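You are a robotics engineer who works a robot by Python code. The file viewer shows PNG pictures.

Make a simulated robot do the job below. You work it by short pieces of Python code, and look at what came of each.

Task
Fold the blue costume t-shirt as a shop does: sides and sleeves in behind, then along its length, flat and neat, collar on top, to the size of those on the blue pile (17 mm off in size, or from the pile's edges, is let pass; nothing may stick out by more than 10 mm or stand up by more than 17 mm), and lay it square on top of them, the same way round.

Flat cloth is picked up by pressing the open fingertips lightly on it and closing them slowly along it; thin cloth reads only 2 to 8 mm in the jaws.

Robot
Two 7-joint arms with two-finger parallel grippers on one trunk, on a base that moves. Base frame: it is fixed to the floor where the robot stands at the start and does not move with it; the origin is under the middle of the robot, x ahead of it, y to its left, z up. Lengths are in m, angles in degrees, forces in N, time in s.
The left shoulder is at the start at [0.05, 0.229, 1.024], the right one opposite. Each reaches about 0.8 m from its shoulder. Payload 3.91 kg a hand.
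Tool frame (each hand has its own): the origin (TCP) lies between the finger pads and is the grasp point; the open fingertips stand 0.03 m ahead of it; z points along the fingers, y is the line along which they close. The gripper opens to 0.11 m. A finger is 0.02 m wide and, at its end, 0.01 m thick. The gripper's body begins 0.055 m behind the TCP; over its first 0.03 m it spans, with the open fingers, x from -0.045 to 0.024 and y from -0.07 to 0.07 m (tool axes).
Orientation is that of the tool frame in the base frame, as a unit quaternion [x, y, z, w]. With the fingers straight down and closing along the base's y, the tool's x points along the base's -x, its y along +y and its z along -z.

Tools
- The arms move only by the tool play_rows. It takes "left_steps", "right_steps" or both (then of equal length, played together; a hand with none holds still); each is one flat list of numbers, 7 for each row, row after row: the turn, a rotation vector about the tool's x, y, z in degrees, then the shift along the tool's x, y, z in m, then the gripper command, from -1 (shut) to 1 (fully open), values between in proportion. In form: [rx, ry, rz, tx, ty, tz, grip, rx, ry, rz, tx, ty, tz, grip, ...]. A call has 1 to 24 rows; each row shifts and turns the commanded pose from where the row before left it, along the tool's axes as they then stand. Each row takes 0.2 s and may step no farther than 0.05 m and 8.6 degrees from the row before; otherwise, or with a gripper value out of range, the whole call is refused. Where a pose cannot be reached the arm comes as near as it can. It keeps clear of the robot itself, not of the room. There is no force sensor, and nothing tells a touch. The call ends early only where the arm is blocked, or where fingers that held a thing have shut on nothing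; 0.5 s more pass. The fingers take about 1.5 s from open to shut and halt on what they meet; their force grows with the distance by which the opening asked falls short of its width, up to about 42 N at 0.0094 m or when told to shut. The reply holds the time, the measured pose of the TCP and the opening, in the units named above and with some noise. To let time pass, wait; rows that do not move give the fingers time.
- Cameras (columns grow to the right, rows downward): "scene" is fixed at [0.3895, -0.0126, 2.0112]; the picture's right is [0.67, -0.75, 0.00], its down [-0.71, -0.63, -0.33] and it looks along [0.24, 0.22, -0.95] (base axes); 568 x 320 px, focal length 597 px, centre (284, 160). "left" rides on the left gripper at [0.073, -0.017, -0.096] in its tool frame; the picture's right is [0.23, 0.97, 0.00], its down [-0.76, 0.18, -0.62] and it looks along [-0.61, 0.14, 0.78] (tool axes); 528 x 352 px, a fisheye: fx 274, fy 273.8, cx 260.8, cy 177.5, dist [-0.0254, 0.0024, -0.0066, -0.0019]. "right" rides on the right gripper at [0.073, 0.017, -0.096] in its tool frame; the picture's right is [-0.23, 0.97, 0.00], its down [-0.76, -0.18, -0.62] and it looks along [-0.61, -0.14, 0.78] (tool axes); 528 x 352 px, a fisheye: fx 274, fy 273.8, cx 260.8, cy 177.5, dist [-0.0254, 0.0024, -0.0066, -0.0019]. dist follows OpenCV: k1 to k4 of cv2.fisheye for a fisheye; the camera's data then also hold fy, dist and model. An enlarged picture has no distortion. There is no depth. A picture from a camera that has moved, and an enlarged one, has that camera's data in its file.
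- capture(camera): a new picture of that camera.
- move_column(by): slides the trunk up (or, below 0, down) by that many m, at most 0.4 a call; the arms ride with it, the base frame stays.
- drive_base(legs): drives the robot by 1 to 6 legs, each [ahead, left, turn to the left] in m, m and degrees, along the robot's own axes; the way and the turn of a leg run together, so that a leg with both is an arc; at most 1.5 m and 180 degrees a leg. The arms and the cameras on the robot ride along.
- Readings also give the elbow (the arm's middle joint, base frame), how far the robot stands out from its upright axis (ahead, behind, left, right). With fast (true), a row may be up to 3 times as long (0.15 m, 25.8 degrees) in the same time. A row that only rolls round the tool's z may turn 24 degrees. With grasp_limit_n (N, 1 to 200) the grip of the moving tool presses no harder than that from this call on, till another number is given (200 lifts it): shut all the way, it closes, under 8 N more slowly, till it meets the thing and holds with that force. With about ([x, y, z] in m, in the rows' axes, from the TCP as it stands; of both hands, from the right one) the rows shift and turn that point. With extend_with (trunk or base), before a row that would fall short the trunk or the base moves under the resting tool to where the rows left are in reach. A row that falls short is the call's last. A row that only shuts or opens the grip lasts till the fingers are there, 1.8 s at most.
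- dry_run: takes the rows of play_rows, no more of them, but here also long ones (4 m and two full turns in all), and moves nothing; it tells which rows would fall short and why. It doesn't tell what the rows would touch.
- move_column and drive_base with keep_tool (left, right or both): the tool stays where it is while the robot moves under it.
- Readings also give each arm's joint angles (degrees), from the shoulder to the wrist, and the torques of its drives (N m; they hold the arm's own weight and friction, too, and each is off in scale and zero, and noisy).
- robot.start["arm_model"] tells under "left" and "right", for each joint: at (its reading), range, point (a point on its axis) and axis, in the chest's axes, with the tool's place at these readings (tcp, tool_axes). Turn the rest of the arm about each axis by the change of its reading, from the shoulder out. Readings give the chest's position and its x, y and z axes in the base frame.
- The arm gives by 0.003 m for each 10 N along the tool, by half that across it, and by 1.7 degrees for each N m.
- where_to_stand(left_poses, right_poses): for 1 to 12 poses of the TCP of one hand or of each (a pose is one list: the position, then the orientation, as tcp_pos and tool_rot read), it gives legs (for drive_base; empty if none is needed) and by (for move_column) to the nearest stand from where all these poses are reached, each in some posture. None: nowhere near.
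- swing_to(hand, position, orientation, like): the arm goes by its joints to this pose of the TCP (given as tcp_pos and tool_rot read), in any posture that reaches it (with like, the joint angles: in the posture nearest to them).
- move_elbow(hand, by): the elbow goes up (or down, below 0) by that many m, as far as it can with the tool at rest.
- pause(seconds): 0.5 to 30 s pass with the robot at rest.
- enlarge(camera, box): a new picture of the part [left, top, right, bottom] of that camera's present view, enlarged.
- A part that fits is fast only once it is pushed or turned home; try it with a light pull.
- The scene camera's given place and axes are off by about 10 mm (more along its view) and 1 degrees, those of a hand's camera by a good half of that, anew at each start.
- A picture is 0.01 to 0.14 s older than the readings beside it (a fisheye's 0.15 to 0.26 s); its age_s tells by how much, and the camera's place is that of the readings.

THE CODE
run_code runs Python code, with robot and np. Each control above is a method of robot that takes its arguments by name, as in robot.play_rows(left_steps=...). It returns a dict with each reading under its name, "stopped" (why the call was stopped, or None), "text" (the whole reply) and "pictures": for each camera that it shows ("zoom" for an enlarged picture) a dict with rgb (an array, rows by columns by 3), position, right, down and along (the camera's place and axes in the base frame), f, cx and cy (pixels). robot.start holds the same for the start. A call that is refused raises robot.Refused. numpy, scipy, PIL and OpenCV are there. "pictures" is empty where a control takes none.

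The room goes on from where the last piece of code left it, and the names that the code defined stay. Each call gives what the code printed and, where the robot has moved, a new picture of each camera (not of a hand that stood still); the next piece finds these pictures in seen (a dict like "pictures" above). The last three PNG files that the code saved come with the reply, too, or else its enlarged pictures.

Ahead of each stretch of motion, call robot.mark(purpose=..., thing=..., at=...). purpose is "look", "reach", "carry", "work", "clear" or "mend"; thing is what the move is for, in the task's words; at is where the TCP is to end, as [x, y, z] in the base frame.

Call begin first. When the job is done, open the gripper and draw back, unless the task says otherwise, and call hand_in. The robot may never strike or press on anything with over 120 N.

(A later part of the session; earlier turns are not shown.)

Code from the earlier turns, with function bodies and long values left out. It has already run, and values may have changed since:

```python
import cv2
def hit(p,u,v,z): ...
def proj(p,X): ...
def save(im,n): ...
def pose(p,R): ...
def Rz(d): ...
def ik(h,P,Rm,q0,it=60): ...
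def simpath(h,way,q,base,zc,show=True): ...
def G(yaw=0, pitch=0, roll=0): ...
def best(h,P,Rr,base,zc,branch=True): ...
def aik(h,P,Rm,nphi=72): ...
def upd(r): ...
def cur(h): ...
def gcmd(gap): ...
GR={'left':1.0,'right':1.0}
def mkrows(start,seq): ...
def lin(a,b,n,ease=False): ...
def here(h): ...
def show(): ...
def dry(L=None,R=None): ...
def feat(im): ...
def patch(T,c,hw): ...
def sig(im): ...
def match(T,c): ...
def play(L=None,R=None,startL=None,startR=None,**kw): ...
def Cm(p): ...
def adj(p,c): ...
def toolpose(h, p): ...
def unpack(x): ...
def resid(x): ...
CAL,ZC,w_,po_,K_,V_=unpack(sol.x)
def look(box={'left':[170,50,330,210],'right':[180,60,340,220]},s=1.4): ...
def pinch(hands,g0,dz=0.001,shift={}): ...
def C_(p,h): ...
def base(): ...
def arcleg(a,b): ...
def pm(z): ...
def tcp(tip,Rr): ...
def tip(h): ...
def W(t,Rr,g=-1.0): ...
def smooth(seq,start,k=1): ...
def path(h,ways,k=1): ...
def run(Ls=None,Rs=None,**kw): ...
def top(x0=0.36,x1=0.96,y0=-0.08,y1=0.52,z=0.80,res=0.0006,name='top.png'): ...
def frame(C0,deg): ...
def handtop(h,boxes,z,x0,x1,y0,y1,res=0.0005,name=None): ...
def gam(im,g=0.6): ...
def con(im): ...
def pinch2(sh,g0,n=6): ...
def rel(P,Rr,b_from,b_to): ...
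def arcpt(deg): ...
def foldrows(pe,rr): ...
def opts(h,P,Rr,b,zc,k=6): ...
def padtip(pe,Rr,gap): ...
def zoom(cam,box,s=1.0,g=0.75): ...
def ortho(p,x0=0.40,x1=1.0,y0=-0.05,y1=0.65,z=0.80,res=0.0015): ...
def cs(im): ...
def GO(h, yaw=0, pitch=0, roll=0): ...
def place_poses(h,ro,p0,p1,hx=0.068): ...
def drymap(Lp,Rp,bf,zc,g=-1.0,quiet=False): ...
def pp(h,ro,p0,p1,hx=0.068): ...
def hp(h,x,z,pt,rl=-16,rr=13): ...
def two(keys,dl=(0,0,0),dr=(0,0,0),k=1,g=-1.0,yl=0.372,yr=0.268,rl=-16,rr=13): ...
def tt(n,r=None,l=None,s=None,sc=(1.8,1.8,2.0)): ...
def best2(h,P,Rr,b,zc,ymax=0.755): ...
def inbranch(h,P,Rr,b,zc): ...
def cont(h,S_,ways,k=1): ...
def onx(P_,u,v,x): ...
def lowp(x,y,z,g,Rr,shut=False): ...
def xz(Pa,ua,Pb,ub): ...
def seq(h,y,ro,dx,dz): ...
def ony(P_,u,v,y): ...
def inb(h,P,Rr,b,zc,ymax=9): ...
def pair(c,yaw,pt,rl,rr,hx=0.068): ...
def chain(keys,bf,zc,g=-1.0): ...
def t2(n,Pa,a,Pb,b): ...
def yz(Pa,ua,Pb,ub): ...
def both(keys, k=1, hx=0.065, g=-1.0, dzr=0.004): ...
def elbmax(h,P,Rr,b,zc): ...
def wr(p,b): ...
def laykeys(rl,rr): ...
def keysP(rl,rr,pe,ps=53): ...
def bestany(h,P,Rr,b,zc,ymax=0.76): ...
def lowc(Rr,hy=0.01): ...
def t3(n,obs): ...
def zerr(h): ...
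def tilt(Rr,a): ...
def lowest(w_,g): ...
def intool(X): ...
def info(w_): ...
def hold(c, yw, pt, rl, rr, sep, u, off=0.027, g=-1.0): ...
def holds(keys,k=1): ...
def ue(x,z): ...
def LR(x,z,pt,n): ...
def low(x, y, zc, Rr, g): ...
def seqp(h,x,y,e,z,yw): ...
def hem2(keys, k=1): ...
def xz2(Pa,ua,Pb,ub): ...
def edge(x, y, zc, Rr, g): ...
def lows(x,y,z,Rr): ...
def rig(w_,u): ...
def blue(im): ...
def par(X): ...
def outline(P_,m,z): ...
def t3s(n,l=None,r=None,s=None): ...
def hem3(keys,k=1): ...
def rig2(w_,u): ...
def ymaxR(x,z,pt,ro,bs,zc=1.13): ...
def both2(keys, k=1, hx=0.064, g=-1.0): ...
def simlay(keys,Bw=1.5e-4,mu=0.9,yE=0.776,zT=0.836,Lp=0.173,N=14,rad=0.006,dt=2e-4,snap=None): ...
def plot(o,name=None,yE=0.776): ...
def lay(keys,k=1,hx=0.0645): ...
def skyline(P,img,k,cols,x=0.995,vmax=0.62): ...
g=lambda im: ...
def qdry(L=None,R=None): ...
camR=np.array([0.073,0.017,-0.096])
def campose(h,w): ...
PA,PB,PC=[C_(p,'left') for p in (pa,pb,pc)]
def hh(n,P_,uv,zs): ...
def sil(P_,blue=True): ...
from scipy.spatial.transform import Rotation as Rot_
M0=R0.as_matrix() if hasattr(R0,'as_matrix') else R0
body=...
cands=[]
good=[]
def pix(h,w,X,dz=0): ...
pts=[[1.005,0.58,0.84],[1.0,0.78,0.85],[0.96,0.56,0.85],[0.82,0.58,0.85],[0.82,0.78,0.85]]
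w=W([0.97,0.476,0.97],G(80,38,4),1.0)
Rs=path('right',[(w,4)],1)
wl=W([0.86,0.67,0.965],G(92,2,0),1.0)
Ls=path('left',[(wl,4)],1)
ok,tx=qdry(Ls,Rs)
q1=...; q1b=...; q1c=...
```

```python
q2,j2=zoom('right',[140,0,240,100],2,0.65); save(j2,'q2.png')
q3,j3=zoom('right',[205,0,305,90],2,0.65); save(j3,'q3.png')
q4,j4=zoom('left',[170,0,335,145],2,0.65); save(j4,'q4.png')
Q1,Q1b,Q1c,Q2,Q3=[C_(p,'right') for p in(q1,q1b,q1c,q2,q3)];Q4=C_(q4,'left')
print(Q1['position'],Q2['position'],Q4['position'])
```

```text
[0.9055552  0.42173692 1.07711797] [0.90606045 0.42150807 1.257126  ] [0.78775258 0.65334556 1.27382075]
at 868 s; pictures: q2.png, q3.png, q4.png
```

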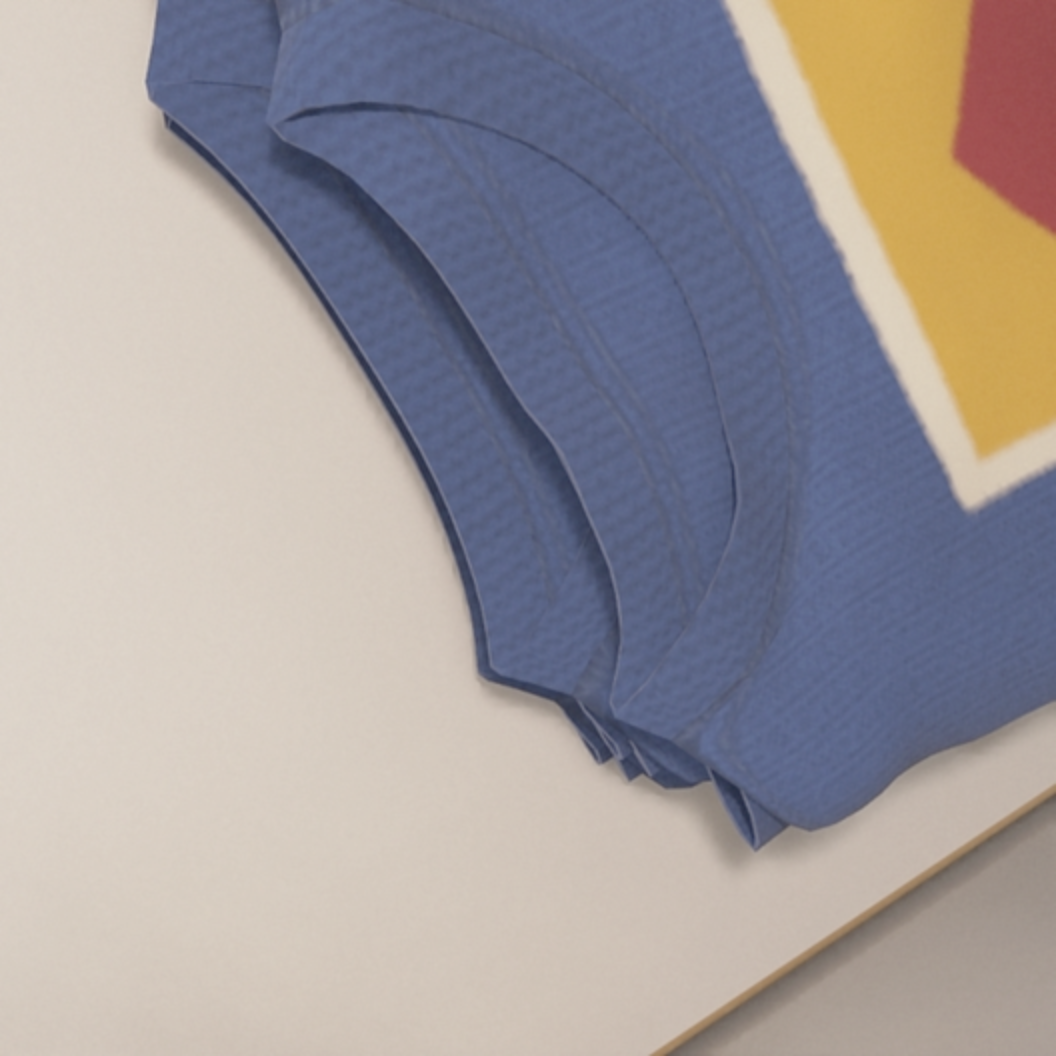

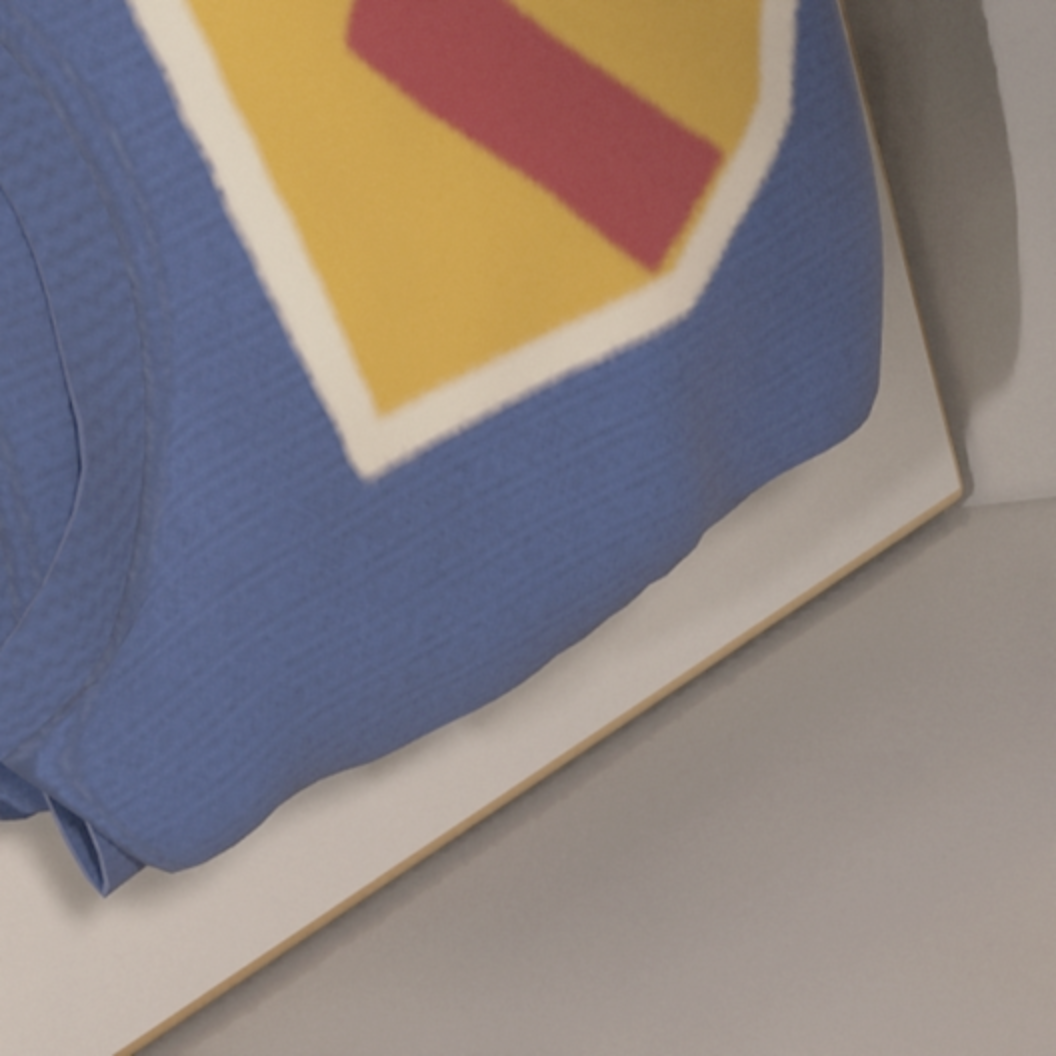

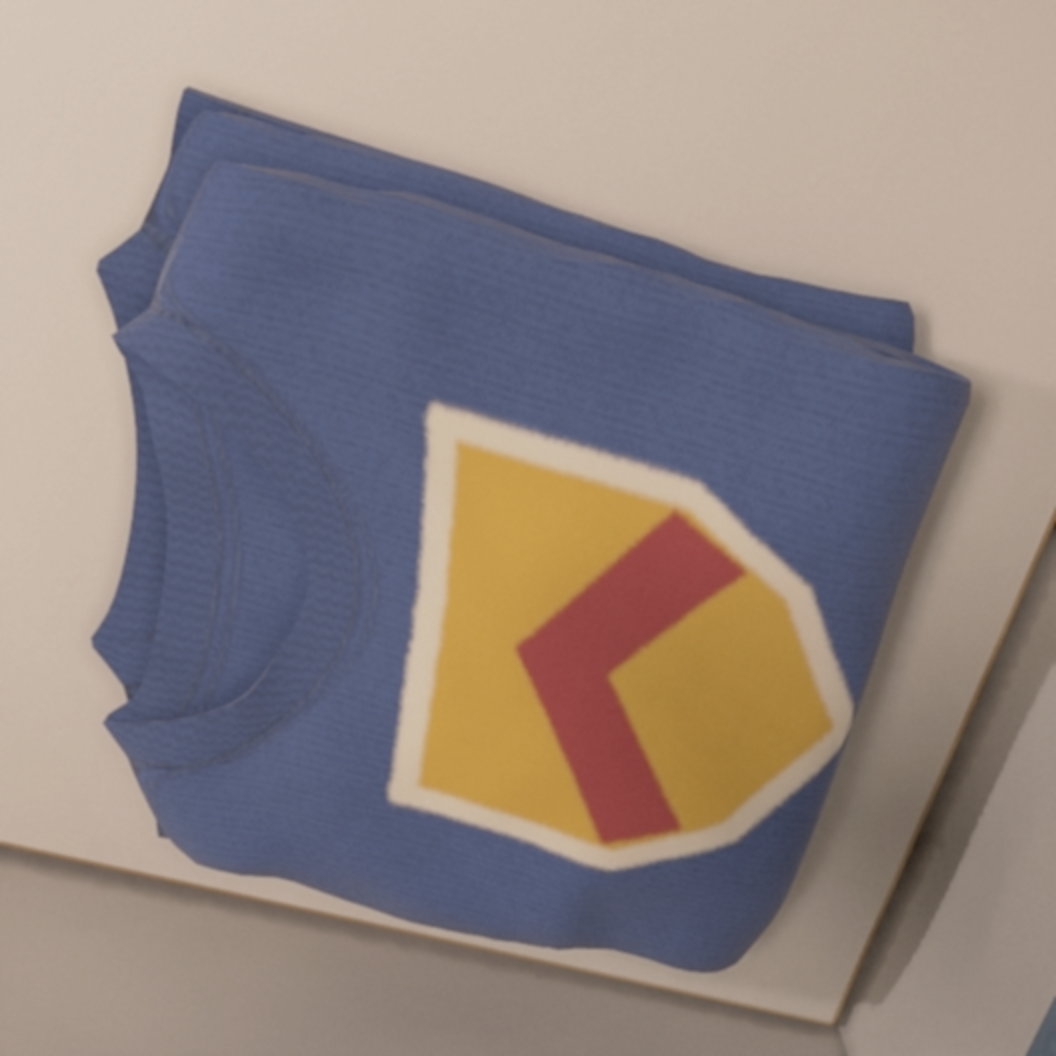

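```python
t3('pile near tip',[(Q4,(98,268),2),(Q2,(150,95),2),(PA,(277,458),2)])
t3('pile far tip',[(Q4,(92,640),2),(Q2,(492,668),2),(Q1b,(310,325),2)])
t3('pk near tip',[(Q4,(114,335),2),(Q2,(273,124),2),(Q1,(82,75),2),(PA,(292,571),2)])
t3('pk far tip',[(Q4,(105,722),2),(Q2,(612,712),2),(Q1b,(511,388),2)])
t3('pk far hem',[(Q4,(160,836),2),(Q2,(755,850),2),(Q1b,(664,608),2)])
t3('pk far shoulder',[(Q2,(808,829),2),(Q1b,(752,578),2)])
t3('pile far shoulder',[(Q2,(668,787),2),(Q1b,(510,512),2)])
t3('shield far corner',[(Q4,(420,785),2),(Q2,(980,460),2),(Q1,(534,383),2),(PC,(345,555),2)])
t3('chev tip',[(Q4,(517,650),2),(Q2,(954,156),2),(Q1,(547,150),2),(PC,(517,343),2)])
t3('chev far',[(Q4,(605,843),2),(Q3,(657,275),2),(Q1,(682,303),2),(PC,(671,650),2)])
t3('chev far2',[(Q4,(680,828),2),(Q3,(724,156),2),(Q1,(719,236),2),(PC,(808,626),2)])
t3('table corner',[(Q4,(836,1024),2),(Q3,(962,493),2),(Q1c,(575,460),2)])
for uv in [(175,872),(290,800),(400,752),(500,695),(580,635),(665,575),(715,525),(790,470),(865,425),(880,370),(883,270)]:
    hh('far sil',Q3,uv,[0.842,0.85,0.858])
for uv in [(187,88),(400,157),(650,238),(908,303)]: hh('pile near',Q4,uv,[0.80,0.82,0.83])
for uv in [(216,162),(400,192),(600,255),(800,318),(970,383),(900,580),(840,750),(790,890),(735,965)]: hh('pk',Q4,uv,[0.85,0.856])
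```

```text
pile near tip [0.8596 0.5533 0.8267] [array([ 0.5, -0.6]), array([0.4, 0.8]), array([-0.8,  0.2])]
pile far tip [0.9587 0.5564 0.8269] [array([-0. ,  0.3]), array([0.3, 0.5]), array([-1.1, -1.7])]
pk near tip [0.8705 0.5629 0.8479] [array([0.7, 0.6]), array([-1.6, -1.7]), array([-1.3, -0.9]), array([0.4, 2.8])]
pk far tip [0.9726 0.5665 0.8509] [array([-0.1, -0.6]), array([ 0.4, -0. ]), array([0.2, 0.8])]
pk far hem [1.0115 0.5838 0.8417] [array([-0.1,  1.1]), array([-0.1,  0.4]), array([-1.5, -2.8])]
pk far shoulder [1.0112 0.5926 0.8525] [array([-0.2,  1.2]), array([ 0.3, -2. ])]
pile far shoulder [0.9974 0.5821 0.8152] [array([-0.2,  1.3]), array([ 0.2, -2.1])]
shield far corner [0.9656 0.6621 0.8594] [array([0.6, 0.4]), array([-0.4,  0.1]), array([-1.3, -1.3]), array([-0.7,  2.5])]
chev tip [0.918  0.6812 0.86  ] [array([ 0.6, -0.7]), array([0.4, 0.8]), array([-1.1, -1.2]), array([-0.8,  2.9])]
chev far [0.9669 0.7205 0.8672] [array([0.3, 0.8]), array([-0.6, -0.4]), array([-1.7, -1.6]), array([-0.1,  3.1])]
chev far2 [0.9565 0.742  0.8667] [array([0.8, 0.6]), array([-1.1,  0.7]), array([-1.2, -2. ]), array([-1.,  3.])]
table corner [1.0503 0.8422 0.7957] [array([-0.3,  0.2]), array([0.8, 1. ]), array([-0.6, -1.5])]
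far sil [[1.0143, 0.5983, 0.842], [1.0122, 0.5949, 0.85], [1.0101, 0.5915, 0.858]]
far sil [[1.0145, 0.6254, 0.842], [1.0124, 0.6215, 0.85], [1.0103, 0.6175, 0.858]]
far sil [[1.0178, 0.6506, 0.842], [1.0157, 0.6462, 0.85], [1.0135, 0.6418, 0.858]]
far sil [[1.019, 0.6755, 0.842], [1.0168, 0.6707, 0.85], [1.0146, 0.6658, 0.858]]
far sil [[1.0176, 0.6973, 0.842], [1.0155, 0.692, 0.85], [1.0133, 0.6866, 0.858]]
far sil [[1.0168, 0.7207, 0.842], [1.0147, 0.7149, 0.85], [1.0125, 0.7091, 0.858]]
far sil [[1.014, 0.7358, 0.842], [1.0119, 0.7297, 0.85], [1.0098, 0.7237, 0.858]]
far sil [[1.0128, 0.7575, 0.842], [1.0108, 0.751, 0.85], [1.0087, 0.7445, 0.858]]
far sil [[1.0133, 0.779, 0.842], [1.0112, 0.7721, 0.85], [1.0091, 0.7652, 0.858]]
far sil [[1.0059, 0.7864, 0.842], [1.004, 0.7793, 0.85], [1.0021, 0.7723, 0.858]]
far sil [[0.9905, 0.7935, 0.842], [0.9888, 0.7863, 0.85], [0.9872, 0.7792, 0.858]]
pile near [[0.8175, 0.5674, 0.8], [0.8163, 0.5711, 0.82], [0.8157, 0.5729, 0.83]]
pile near [[0.8176, 0.6241, 0.8], [0.8164, 0.6254, 0.82], [0.8158, 0.626, 0.83]]
pile near [[0.8178, 0.6949, 0.8], [0.8165, 0.6932, 0.82], [0.8159, 0.6923, 0.83]]
pile near [[0.8136, 0.7714, 0.8], [0.8125, 0.7664, 0.82], [0.812, 0.7639, 0.83]]
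pk [[0.8269, 0.5845, 0.85], [0.8263, 0.5855, 0.856]]
pk [[0.8213, 0.6285, 0.85], [0.8209, 0.6288, 0.856]]
pk [[0.8213, 0.6794, 0.85], [0.8208, 0.679, 0.856]]
pk [[0.8212, 0.7331, 0.85], [0.8207, 0.7319, 0.856]]
pk [[0.8236, 0.7822, 0.85], [0.823, 0.7804, 0.856]]
pk [[0.8748, 0.7838, 0.85], [0.8736, 0.782, 0.856]]
pk [[0.9263, 0.7855, 0.85], [0.9244, 0.7836, 0.856]]
pk [[0.9751, 0.7869, 0.85], [0.9724, 0.785, 0.856]]
pk [[1.0063, 0.7783, 0.85], [1.0032, 0.7766, 0.856]]
at 868 s; pictures: none, as the robot has not moved
```

```python
print(GR)
# shadow of hem corner, light direction
print(hit(Q2,745/2,880/2,0.7965).round(4), hit(Q1b,565/2,632/2,0.7965).round(4))
for uv in [(150,718),(250,665),(340,607),(420,540),(475,497),(500,457),(590,397)]: hh('far sil low',Q1c,uv,[0.842,0.85,0.858,0.865])
for uv in [(200,860),(280,877),(400,915),(500,940),(570,948),(620,950),(710,970)]: hh('far sil L',Q4,uv,[0.842,0.85,0.858,0.865])
```

```text
{'left': 1.0, 'right': 1.0}
[1.0274 0.5956 0.7965] [1.0263 0.595  0.7965]
far sil low [[1.0171, 0.6338, 0.842], [1.0133, 0.6266, 0.85], [1.0095, 0.6194, 0.858], [1.0062, 0.613, 0.865]]
far sil low [[1.0206, 0.6627, 0.842], [1.0167, 0.6545, 0.85], [1.0128, 0.6463, 0.858], [1.0094, 0.6391, 0.865]]
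far sil low [[1.0221, 0.6911, 0.842], [1.0181, 0.6819, 0.85], [1.0142, 0.6727, 0.858], [1.0107, 0.6647, 0.865]]
far sil low [[1.0205, 0.7183, 0.842], [1.0166, 0.7082, 0.85], [1.0127, 0.6981, 0.858], [1.0093, 0.6893, 0.865]]
far sil low [[1.02, 0.7376, 0.842], [1.0161, 0.7269, 0.85], [1.0122, 0.7161, 0.858], [1.0088, 0.7067, 0.865]]
far sil low [[1.0159, 0.7473, 0.842], [1.0121, 0.7362, 0.85], [1.0084, 0.7251, 0.858], [1.0051, 0.7155, 0.865]]
far sil low [[1.0169, 0.7804, 0.842], [1.0131, 0.7682, 0.85], [1.0094, 0.756, 0.858], [1.006, 0.7453, 0.865]]
far sil L [[1.0159, 0.5971, 0.842], [1.0117, 0.5982, 0.85], [1.0075, 0.5992, 0.858], [1.0038, 0.6001, 0.865]]
far sil L [[1.0156, 0.6232, 0.842], [1.0114, 0.6238, 0.85], [1.0072, 0.6243, 0.858], [1.0035, 0.6248, 0.865]]
far sil L [[1.0198, 0.6641, 0.842], [1.0155, 0.6639, 0.85], [1.0112, 0.6637, 0.858], [1.0074, 0.6635, 0.865]]
far sil L [[1.0208, 0.699, 0.842], [1.0165, 0.6981, 0.85], [1.0122, 0.6973, 0.858], [1.0084, 0.6965, 0.865]]
far sil L [[1.018, 0.7231, 0.842], [1.0137, 0.7218, 0.85], [1.0094, 0.7205, 0.858], [1.0057, 0.7193, 0.865]]
far sil L [[1.0145, 0.74, 0.842], [1.0103, 0.7384, 0.85], [1.0061, 0.7368, 0.858], [1.0025, 0.7354, 0.865]]
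far sil L [[1.0145, 0.7728, 0.842], [1.0103, 0.7706, 0.85], [1.0061, 0.7684, 0.858], [1.0024, 0.7664, 0.865]]
at 868 s; pictures: none, as the robot has not moved
```

```python
def DR(xi,y,zi,g_,th,rol=7):
    R_=G(2,th,rol); n=R_.apply([0,1,0]); n=n if n[2]>0 else -n
    return W(np.array([xi,y,zi])-n*g_/2,R_,gcmd(g_))
def edges(w,g_):
    t=w[0]+w[1].apply([0,0,0.03]); n=w[1].apply([0,1,0]); n=n if n[2]>0 else -n
    return (t+n*g_/2).round(4),(t-n*g_/2).round(4)
hov=DR(0.838,0.69,0.885,0.046,33)
print(edges(hov,0.046), campose('right',hov))
Rs=path('right',[(W([0.89,0.51,1.01],G(50,34,5),0.4),5),(W([0.825,0.61,0.915],G(15,33,6),gcmd(0.046)),5),(hov,3)],1)
ok,tx=qdry(None,Rs); print(ok,tx[:300])
def segd(a,b,c,d):
    s=np.linspace(0,1,25)[:,None]; A=a+(b-a)*s; B=c+(d-c)*s
    return np.linalg.norm(A[:,None]-B[None],axis=-1).min()
LC=[(np.array([0.86,0.67,1.16]),np.array([0.86,0.66,1.45]),0.07),(np.array([0.788,0.653,1.26]),np.array([0.79,0.653,1.30]),0.035),(np.array([0.578,0.686,1.267]),np.array([0.86,0.66,1.42]),0.06),(np.array([0.278,0.617,1.231]),np.array([0.578,0.686,1.267]),0.07)]
for p,R_,_ in Rs:
    z=R_.apply([0,0,1]); c=p+R_.apply(camR)
    print(p.round(3), round(min(segd(p-0.03*z,p-0.28*z,a,b)-r-0.065 for a,b,r in LC),3), round(min(segd(c,c,a,b)-r-0.035 for a,b,r in LC),3), c.round(3))
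for w in (DR(0.848,0.69,0.848,0.046,33),DR(0.834,0.69,0.848,0.035,45)):
    print(qdry(None,cont('right',Rs,[(w,3)]))[1][:200])
```

```text
(array([0.838, 0.69 , 0.885]), array([0.7994, 0.6887, 0.8599])) (array([0.75806435, 0.74434372, 0.99407819]), array([ 0.3623292 , -0.49805336, -0.7878835 ]))
False right hand would fall short: row 13 (row 13: joint 2 at its end (1 is at the shoulder); short by 0.014 m and 2.0 degrees; the last pose is in reach with the trunk moved by -0.1 m; with extend_with the robot looks for a place from which the rows are in reach)
[0.951 0.465 1.146] 0.105 0.125 [0.875 0.437 1.237]
[0.934 0.473 1.118] 0.091 0.109 [0.856 0.454 1.21 ]
[0.916 0.48  1.09 ] 0.082 0.095 [0.838 0.471 1.183]
[0.899 0.488 1.063] 0.078 0.082 [0.821 0.487 1.156]
[0.882 0.499 1.037] 0.075 0.069 [0.805 0.507 1.131]
[0.867 0.517 1.016] 0.068 0.054 [0.792 0.535 1.11 ]
[0.853 0.538 0.997] 0.059 0.043 [0.781 0.565 1.092]
[0.839 0.56  0.978] 0.052 0.041 [0.771 0.595 1.073]
[0.824 0.581 0.959] 0.05 0.046 [0.762 0.624 1.054]
[0.813 0.604 0.941] 0.049 0.057 [0.756 0.654 1.037]
[0.808 0.63  0.926] 0.044 0.069 [0.755 0.683 1.022]
[0.805 0.658 0.912] 0.03 0.084 [0.756 0.714 1.008]
[0.803 0.685 0.897] 0.026 0.103 [0.758 0.744 0.994]
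right hand would fall short: row 13, 14, 15, 16 (row 13: joint 2 at its end (1 is at the shoulder); short by 0.014 m and 2.0 degrees; the last pose is in reach with the trunk moved by -0.2 m; with ext
right hand would fall short: row 13, 15, 16 (row 13: joint 2 at its end (1 is at the shoulder); short by 0.014 m and 2.0 degrees; the last pose is in reach with the trunk moved by -0.2 m; with extend_
at 868 s; pictures: scene
```

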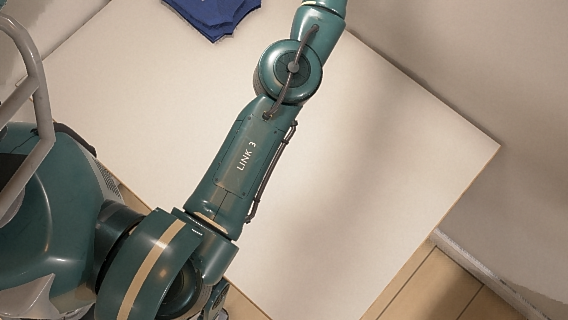

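```python
def DR(xi,y,zi,g_,th,yaw=18,rol=4):
    R_=G(yaw,th,rol); n=R_.apply([0,1,0]); n=n if n[2]>0 else -n
    return W(np.array([xi,y,zi])-n*g_/2,R_,gcmd(g_))
for yaw,rol,y in[(14,4,0.68),(18,4,0.68),(18,8,0.68),(22,6,0.68)]:
    hov=DR(0.838,y,0.885,0.05,33,yaw,rol)
    Rs=path('right',[(W([0.89,0.51,1.01],G(55,34,5),0.4),5),(W([0.825,0.60,0.915],G(yaw+10,33,rol),gcmd(0.05)),5),(hov,3)],1)
    S2=cont('right',Rs,[(DR(0.85,y,0.848,0.05,33,yaw,rol),2),(DR(0.834,y-0.005,0.848,0.037,45,yaw,rol),3)])
    ok,tx=qdry(None,S2); print(yaw,rol,y,ok,tx[:200])
```

```text
14 4 0.68 False right hand would fall short: row 15 (row 15: the arm would meet the robot's body; short by 0.009 m and 0.0 degrees; another posture of the arm reaches the last pose; with extend_with the robot looks f
18 4 0.68 True every row is in reach
18 8 0.68 True every row is in reach
22 6 0.68 True every row is in reach
at 868 s; pictures: scene
```

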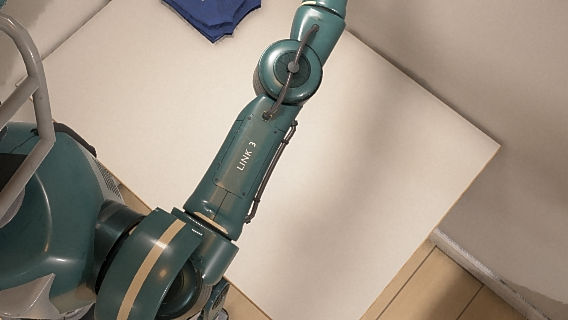

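```python
def DR(xi,y,zi,g_,th,yaw=20,rol=6):
    R_=G(yaw,th,rol); n=R_.apply([0,1,0]); n=n if n[2]>0 else -n
    return W(np.array([xi,y,zi])-n*g_/2,R_,gcmd(g_))
refL=robot.enlarge(camera='left',box=[170,0,335,145])['pictures']['zoom']
refS=robot.enlarge(camera='scene',box=[170,0,280,62])['pictures']['zoom']
hov=DR(0.843,0.68,0.878,0.05,33)
print(edges(hov,0.05))
Rs=path('right',[(W([0.89,0.51,1.01],G(55,34,5),0.4),5),(W([0.825,0.60,0.915],G(30,33,6),gcmd(0.05)),5),(hov,3)],1)
ok,tx=qdry(None,Rs); print(ok)
print(min(min(segd(p-0.03*R_.apply([0,0,1]),p-0.28*R_.apply([0,0,1]),a,b)-r-0.065 for a,b,r in LC) for p,R_,_ in Rs))
if ok:
    robot.mark(purpose='mend',thing='blue costume t-shirt',at=list(map(float,hov[0])))
    r=run(None,Rs); print(r['stopped']); show()
    pr=robot.capture(camera='right')['pictures']['right']; save(cv2.resize(g(pr['rgb']),None,fx=2,fy=2),'r.png')
    h1,k1=zoom('right',[170,50,350,200],2,0.65); save(k1,'h1.png')
    h2,k2=zoom('left',[170,0,335,145],2,0.65); save(k2,'h2.png')
```

```text
(array([0.843, 0.68 , 0.878]), array([0.8036, 0.6657, 0.8508]))
True
0.05375424170070209
right at [0.8083 0.6647 0.8906] err mm [-0.8  0.4  1.2] deg [ 0.2 -0.1  0.1] gap 0.0498 tq [8.63, -2.37, 1.86, 0.94, -0.38, -0.3, -0.19]
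None
left [0.8599, 0.6688, 1.175] [-0.017, 1.0, 0.017, -0.003] gap 0.1098 q [94.3, 2.7, -52.4, 29.0, 55.6, -111.9, 9.5] tq [20.84, 0.81, 2.77, 2.0, 0.09, -0.03, -0.02] elb [0.5778, 0.6861, 1.266]
right [0.8083, 0.6647, 0.8906] [0.536, 0.793, 0.263, 0.121] gap 0.0498 q [73.0, -16.5, -103.4, 43.0, -125.2, 51.0, -21.8] tq [8.63, -2.37, 1.86, 0.94, -0.38, -0.3, -0.19] elb [0.628, 0.339, 1.1409]
base [0.2809, 0.3801, 13.2] chest [0.2814, 0.3825, 1.2309] out [0.68, 0.3, 0.3, 0.3] t 871.9
at 872 s; pictures: scene, right, r.png, h1.png, h2.png
```

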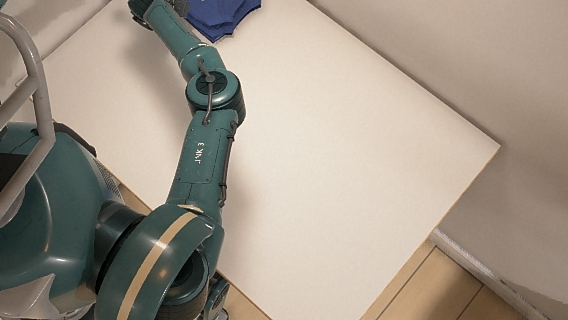

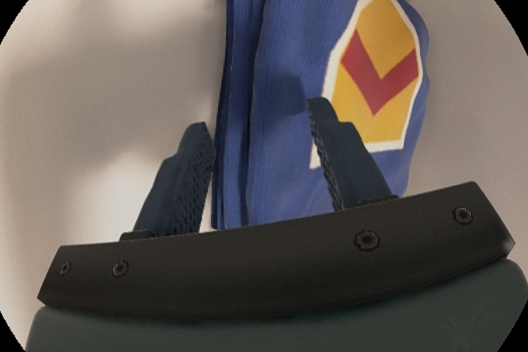

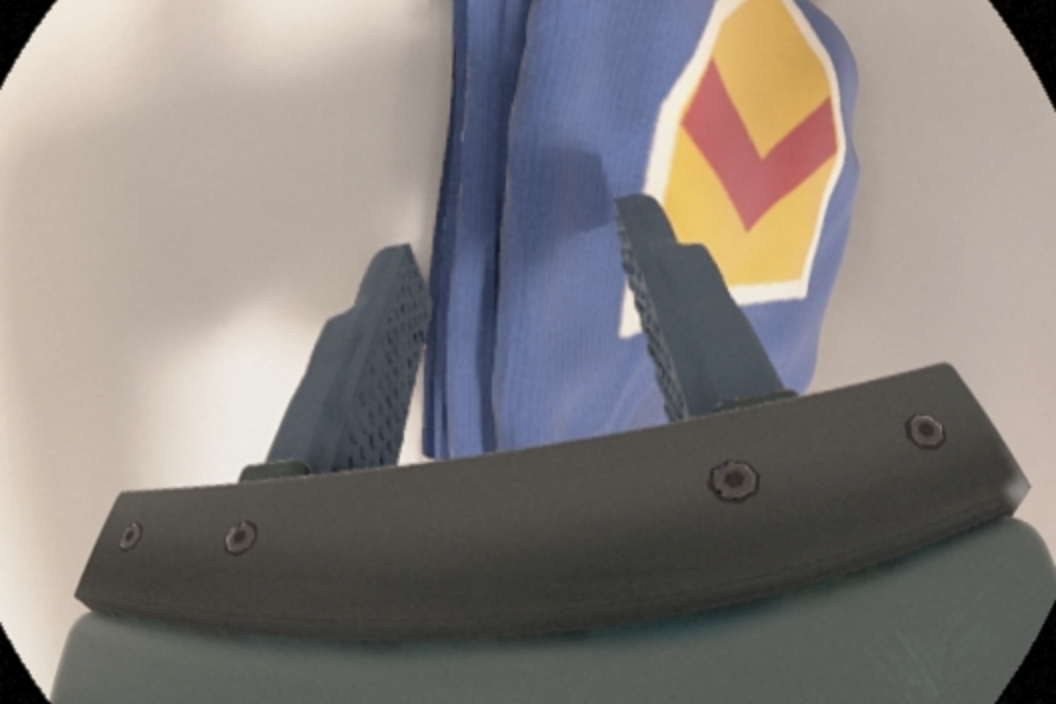

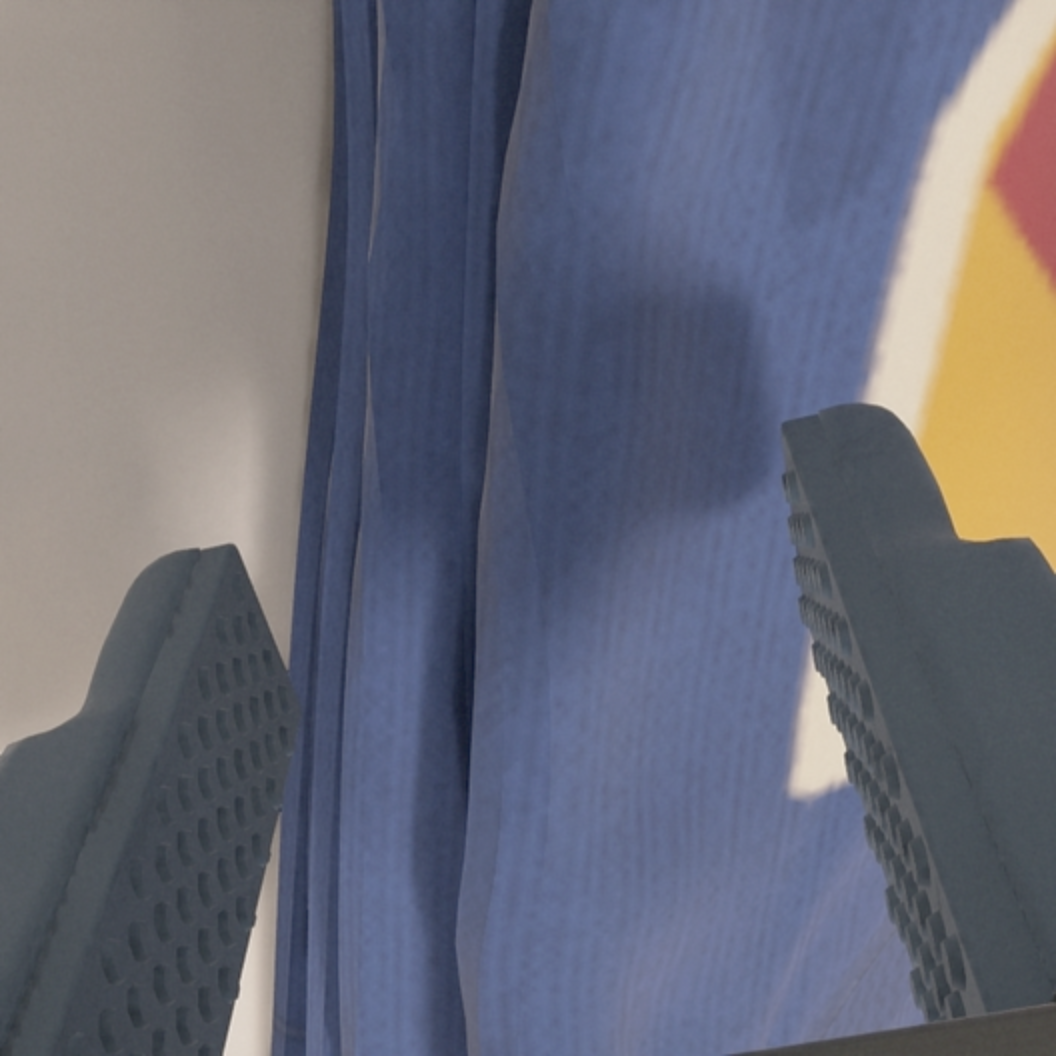

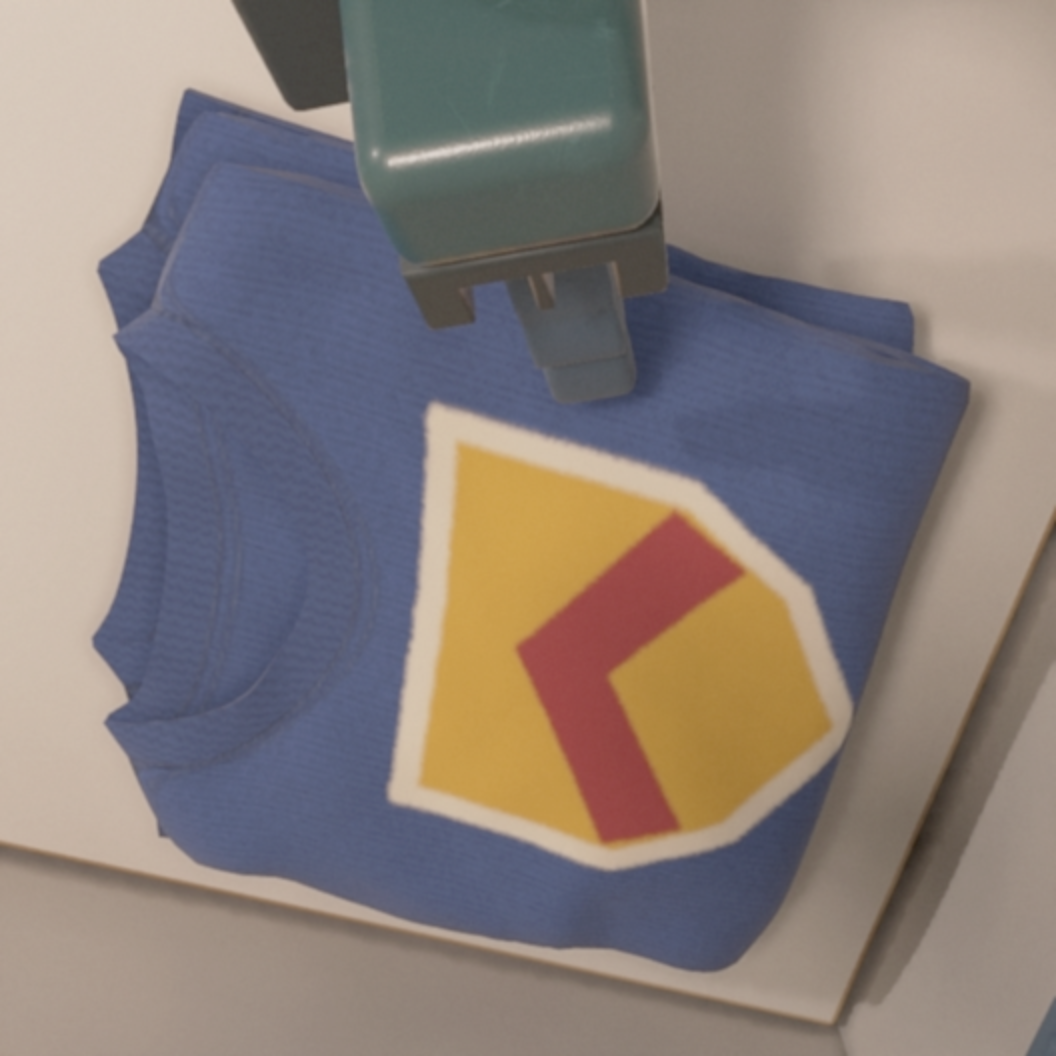

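```python
H1=C_(h1,'right');H2=C_(h2,'left')
print(H1['position'])
t3('shield near corner',[(H1,(790,797),2),(H2,(432,402),2),(PA,(812,675),2)])
t3('chev near',[(H1,(988,178),2),(H2,(678,511),2),(PB,(289,694),2)])
t3('inner finger corner',[(H1,(783,422),2),(H2,(634,392),2)])
w_=cur('right'); t_=w_[0]+w_[1].apply([0,0,0.03]); n_=w_[1].apply([0,1,0]); n_=n_ if n_[2]>0 else -n_; xx=w_[1].apply([1,0,0])
for s in(1,-1):
    for a in (0.008,-0.008):
        X=t_+s*n_*0.0249+a*xx; print(s,a,X.round(4),(proj(H1,X)*2).round(),(proj(H2,X)*2).round())
for nme,uv,zs in [('pile bottom',(305,470),[0.7965,0.80]),('pile b2',(330,470),[0.81,0.815]),('pile top edge',(363,470),[0.825,0.83]),('hem edge',(462,470),[0.838,0.842]),('chest edge',(487,470),[0.847,0.851]),('hem edge',(478,50),[0.838,0.842]),('chest edge',(527,50),[0.847,0.851])]: hh(nme,H1,uv,zs)
# shadow-free estimate of top height near the contact: textured none; print finger numbers
```

```text
[0.75257527 0.69925911 0.97958615]
shield near corner [0.8609 0.6455 0.8638] [array([-1.9,  1.3]), array([ 0.5, -1. ]), array([0. , 3.3])]
chev near [0.8682 0.7124 0.8706] [array([-0.8, -2.8]), array([-1.3, -1.8]), array([0.6, 3.6])]
inner finger corner [0.8436 0.6913 0.8753] [array([  5.9, -13.5]), array([-4.4, -3. ])]
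1 0.008 [0.8389 0.6878 0.88  ] [783. 440.] [618. 364.]
1 -0.008 [0.8453 0.6732 0.8785] [803. 597.] [553. 374.]
-1 0.008 [0.7998 0.6735 0.8527] [252. 553.] [600. 148.]
-1 -0.008 [0.8061 0.6589 0.8513] [306. 694.] [534. 160.]
pile bottom [[0.8281, 0.6731, 0.7965], [0.8267, 0.6736, 0.8]]
pile b2 [[0.8259, 0.675, 0.81], [0.8238, 0.6757, 0.815]]
pile top edge [[0.8236, 0.6772, 0.825], [0.8213, 0.6779, 0.83]]
hem edge [[0.8296, 0.6791, 0.838], [0.8274, 0.6797, 0.842]]
chest edge [[0.8277, 0.6804, 0.847], [0.8254, 0.681, 0.851]]
hem edge [[0.8287, 0.7201, 0.838], [0.8265, 0.7195, 0.842]]
chest edge [[0.8291, 0.7195, 0.847], [0.8268, 0.7189, 0.851]]
at 872 s; pictures: none, as the robot has not moved
```

```python
h3,k3=zoom('right',[300,0,440,175],2,0.65); save(k3,'h3.png'); H3=C_(h3,'right')
print(CAL)
t3('shield near corner L',[(H2,(432,402),2),(PA,(812,675),2)])
t3('chev near L',[(H2,(678,511),2),(PB,(289,694),2),(PC,(820,120),2)])
t3('chev near2 L',[(H2,(745,572),2),(PB,(410,793),2),(PC,(948,226),2)])
t3('chev tip L',[(Q4,(517,650),2),(PC,(517,343),2)])
for X in [(0.9656,0.6621,0.8594),(0.918,0.6812,0.86),(0.9669,0.7205,0.8672),(0.9565,0.742,0.8667)]: print((proj(H3,X)*2).round())
```

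```text
{'scene': array([ 0.00338832, -0.00956461,  0.01689208,  0.00236355,  0.00032221,
        0.00196592]), 'left': array([ 0.00713048,  0.00323357, -0.00225067,  0.00066652, -0.00471494,
       -0.00096975]), 'right': array([ 0.00135963,  0.00564764,  0.01111478,  0.00194028,  0.0005387 ,
       -0.00360018])}
shield near corner L [0.8634 0.645  0.8529] [array([-0.1,  0. ]), array([0.2, 0.1])]
chev near L [0.8711 0.715  0.8596] [array([-0. ,  0.1]), array([0.6, 0.1]), array([-0.7, -0.1])]
chev near2 L [0.8799 0.7372 0.865 ] [array([ 0.8, -0.4]), array([-0.4,  0.6]), array([-1.2,  0.2])]
chev tip L [0.9203 0.6816 0.854 ] [array([0.5, 0. ]), array([-0.9,  0. ])]
[513. 886.]
[384. 788.]
[656. 561.]
[663. 407.]
at 872 s; pictures: h3.png
```

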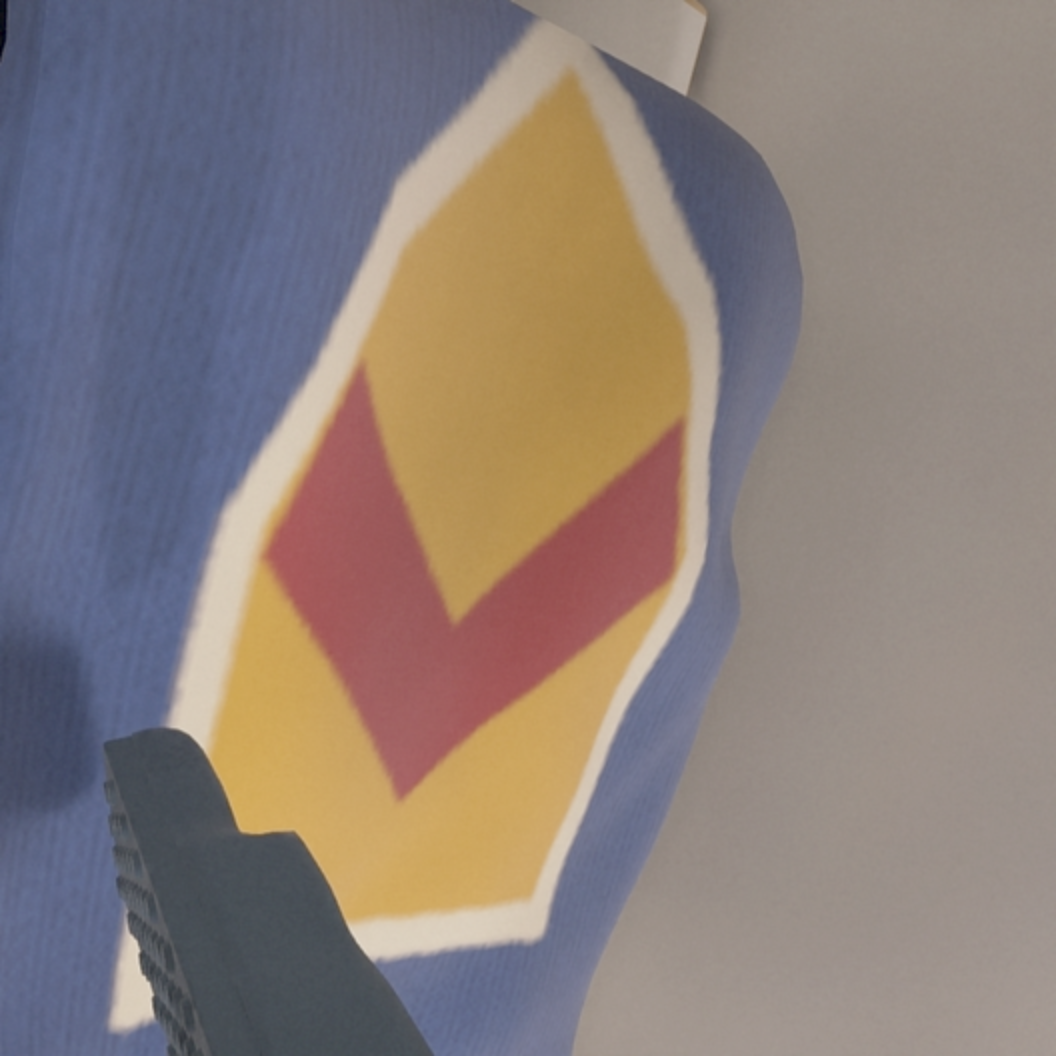

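```python
w=DR(0.847,0.681,0.863,0.05,33); print(edges(w,0.05))
Rs=path('right',[(w,2)],0)
robot.mark(purpose='mend',thing='blue costume t-shirt',at=list(map(float,w[0])))
r=run(None,Rs); print(r['stopped'])
h4,k4=zoom('right',[170,50,350,200],2,0.65); save(k4,'h4.png'); H4=C_(h4,'right')
h5,k5=zoom('right',[300,0,440,175],2,0.65); save(k5,'h5.png'); H5=C_(h5,'right')
print(H4['position'])
```

```text
(array([0.847, 0.681, 0.863]), array([0.8076, 0.6667, 0.8358]))
right at [0.8118 0.6669 0.8759] err mm [-1.3  1.6  1.5] deg [ 0.2 -0.   0.3] gap 0.0498 tq [9.07, -2.69, 1.79, 0.43, -0.43, -0.28, -0.22]
None
[0.75578747 0.70096573 0.96468783]
at 873 s; pictures: scene, right, h4.png, h5.png
```

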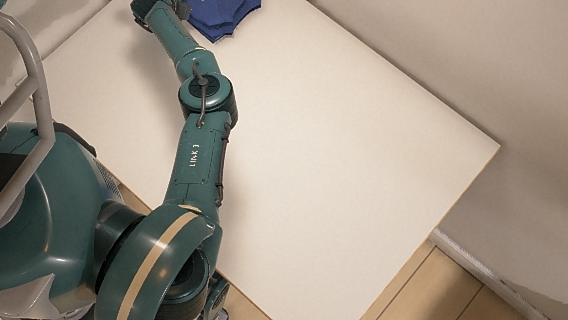

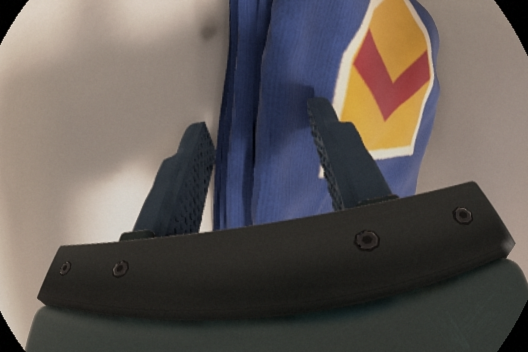

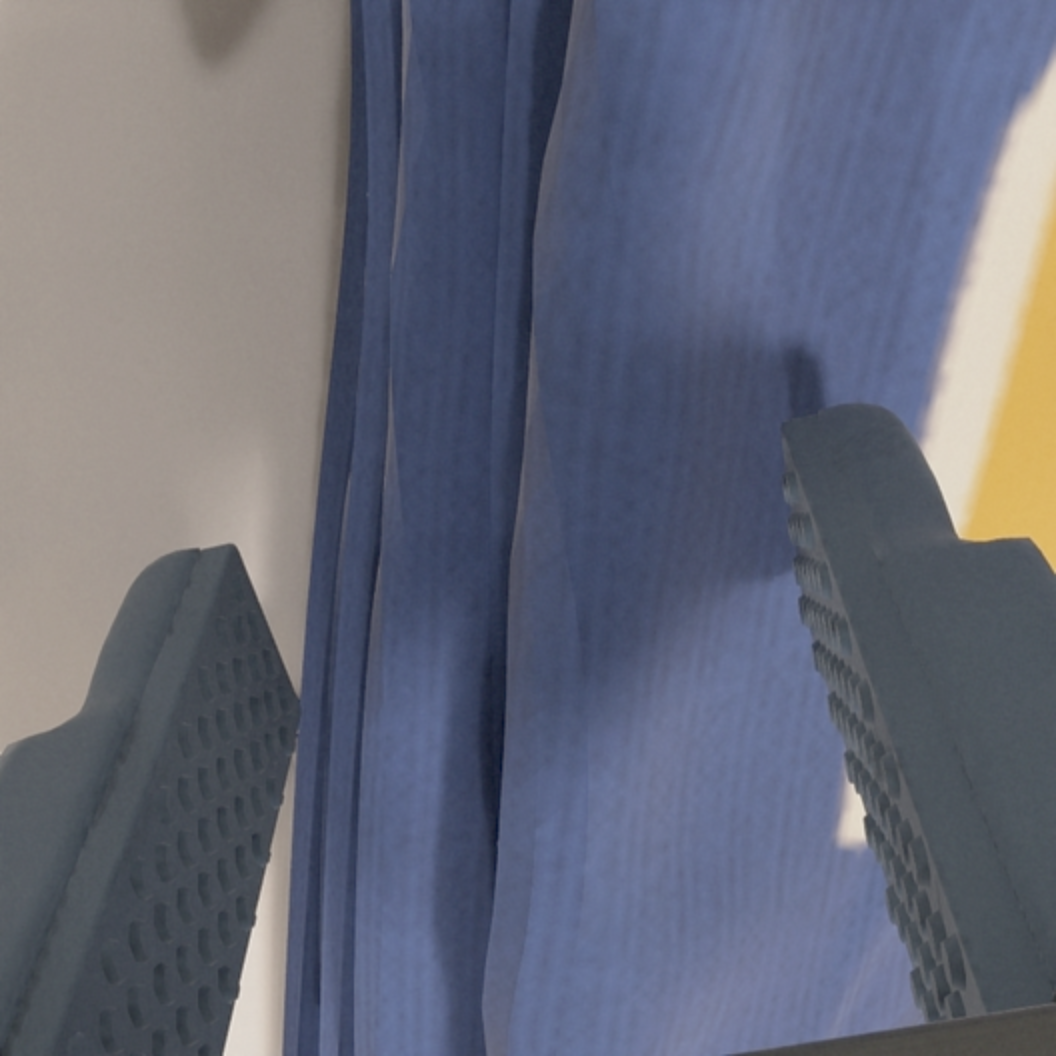

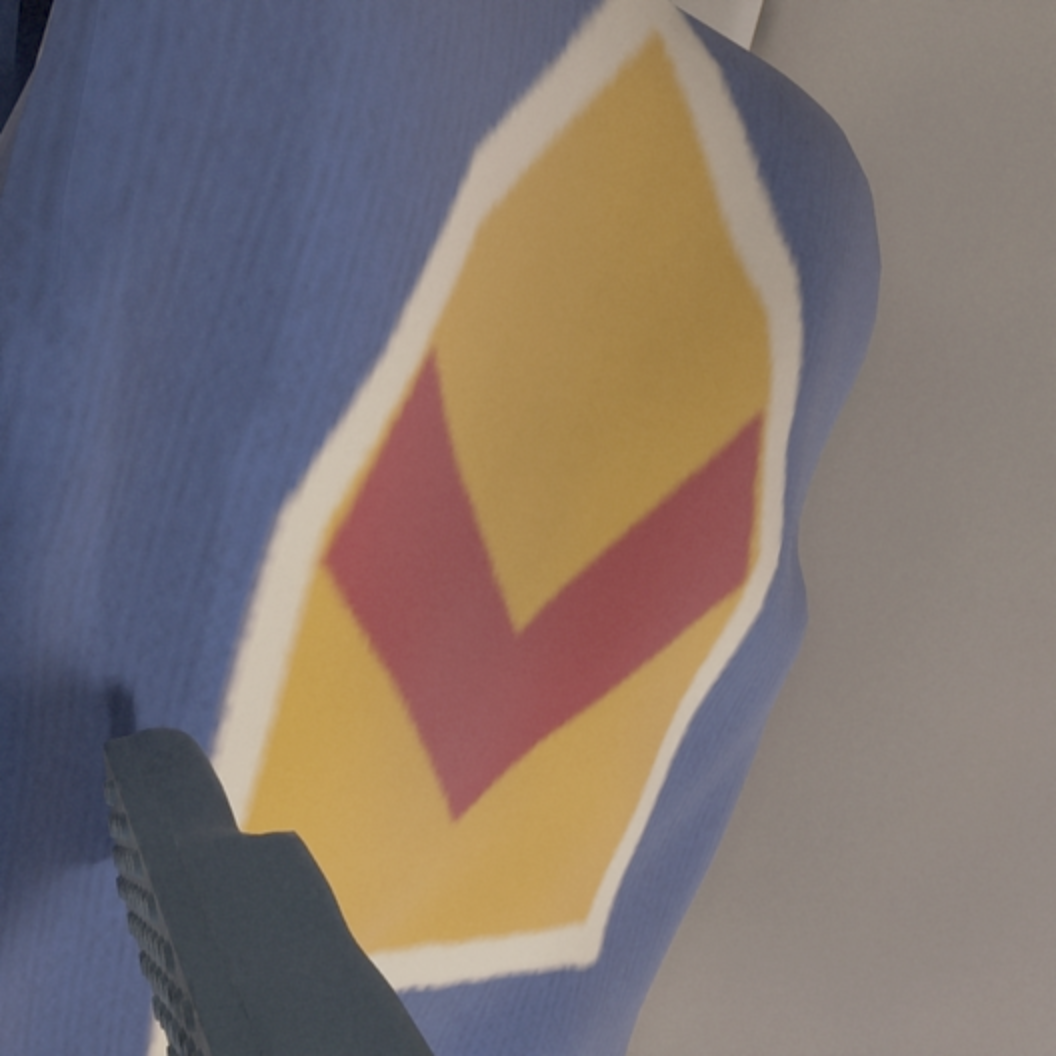

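```python
t3('shield near corner',[(H1,(790,797),2),(H4,(836,847),2)])
t3('chev near',[(H3,(263,555),2),(H5,(324,560),2)])
t3('chev near2',[(H3,(363,360),2),(H5,(434,346),2)])
t3('chev tip',[(H3,(400,800),2),(H5,(456,821),2)])
t3('chev far',[(H3,(672,577),2),(H5,(747,581),2)])
t3('pile top edge pt',[(H1,(369,260),2),(H4,(391,268),2)])
t3('pile top edge pt2',[(H1,(368,355),2),(H4,(389,372),2)])
t3('pile line 330',[(H1,(331,455),2),(H4,(349,480),2)])
t3('chest edge pt',[(H1,(457,945),2),(H4,(483,1005),2)])
t3('chest edge pt2',[(H1,(498,215),2),(H4,(534,225),2)])
t3('hem edge',[(H1,(470,290),2),(H4,(499,302),2)])
t3('sil',[(H1,(313,380),2),(H4,(327,400),2)])
for uv in[(800,350),(815,360)]: hh('shadow',H4,uv,[0.852,0.856,0.86])
```

```text
shield near corner [0.896  0.6285 0.8269] [array([-0.4,  0.3]), array([ 0.4, -0.4])]
chev near [0.8966 0.7152 0.8443] [array([ 0.2, -1.3]), array([-0.3,  1.3])]
chev near2 [0.9081 0.7435 0.8464] [array([-0. , -2.2]), array([-0.1,  2.2])]
chev tip [0.9519 0.676  0.8399] [array([ 0.3, -0.7]), array([-0.3,  0.6])]
chev far [0.9992 0.7213 0.8542] [array([ 0.4, -1.6]), array([-0.5,  1.6])]
pile top edge pt [0.8596 0.7006 0.7466] [array([ 0.3, -1.4]), array([-0.4,  1.4])]
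pile top edge pt2 [0.8597 0.6853 0.747 ] [array([ 0.2, -0.5]), array([-0.3,  0.4])]
pile line 330 [0.8493 0.6697 0.7562] [array([-0.1, -0. ]), array([ 0. , -0.1])]
chest edge pt [0.8463 0.6064 0.814 ] [array([-0.5,  0.1]), array([ 0.5, -0.2])]
chest edge pt2 [0.8542 0.7072 0.7987] [array([ 0.2, -1.1]), array([-0.2,  1. ])]
hem edge [0.8677 0.6973 0.7674] [array([ 0.3, -1.1]), array([-0.4,  1. ])]
sil [0.8573 0.6792 0.7284] [array([-0.5,  0.2]), array([ 0.4, -0.4])]
shadow [[0.854, 0.6967, 0.852], [0.8505, 0.6969, 0.856], [0.847, 0.697, 0.86]]
shadow [[0.8561, 0.6959, 0.852], [0.8526, 0.6961, 0.856], [0.849, 0.6962, 0.86]]
at 873 s; pictures: none, as the robot has not moved
```

```python
from scipy.optimize import least_squares
h6,k6=zoom('left',[170,0,335,145],2,0.65); save(k6,'h6.png'); H6=C_(h6,'left')
h7,k7=zoom('right',[300,0,440,175],2,0.65); H7=C_(h7,'right')
print(H5['position'],H7['position'],np.abs(k7.astype(int)-k5).mean())
feat={'sf':((0.9656,0.6621,0.8594),(532,898),(585,921)),'ct':((0.918,0.6812,0.86),(400,800),(456,821)),'cf':((0.9669,0.7205,0.8672),(672,577),(747,581)),'cf2':((0.9565,0.742,0.8667),(684,418),(763,410))}
for k_,(X,a,b) in feat.items(): print(k_,(np.array(a)-proj(H3,X)*2).round(),(np.array(b)-proj(H5,X)*2).round())
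for z in (0.855,0.86):
  X=hit(H1,395,398.5,z); print(z,np.array((836,847))-proj(H4,X)*2)
X=hit(H1,369/2,130,0.83); print(np.array((391,268))-proj(H4,X)*2)
print(H3['f'],H1['f'])
```

```text
[0.75578747 0.70096573 0.96468783] [0.75578747 0.70096573 0.96468783] 2.905508984255433
sf [19. 12.] [9. 5.]
ct [16. 12.] [7. 6.]
cf [16. 16.] [ 8. 10.]
cf2 [21. 11.] [10.  4.]
0.855 [-13.48349353  -9.91442049]
0.86 [-16.20212619 -12.57874049]
[-11.0341303  -13.55789424]
545.8 707.2
at 873 s; pictures: h6.png
```

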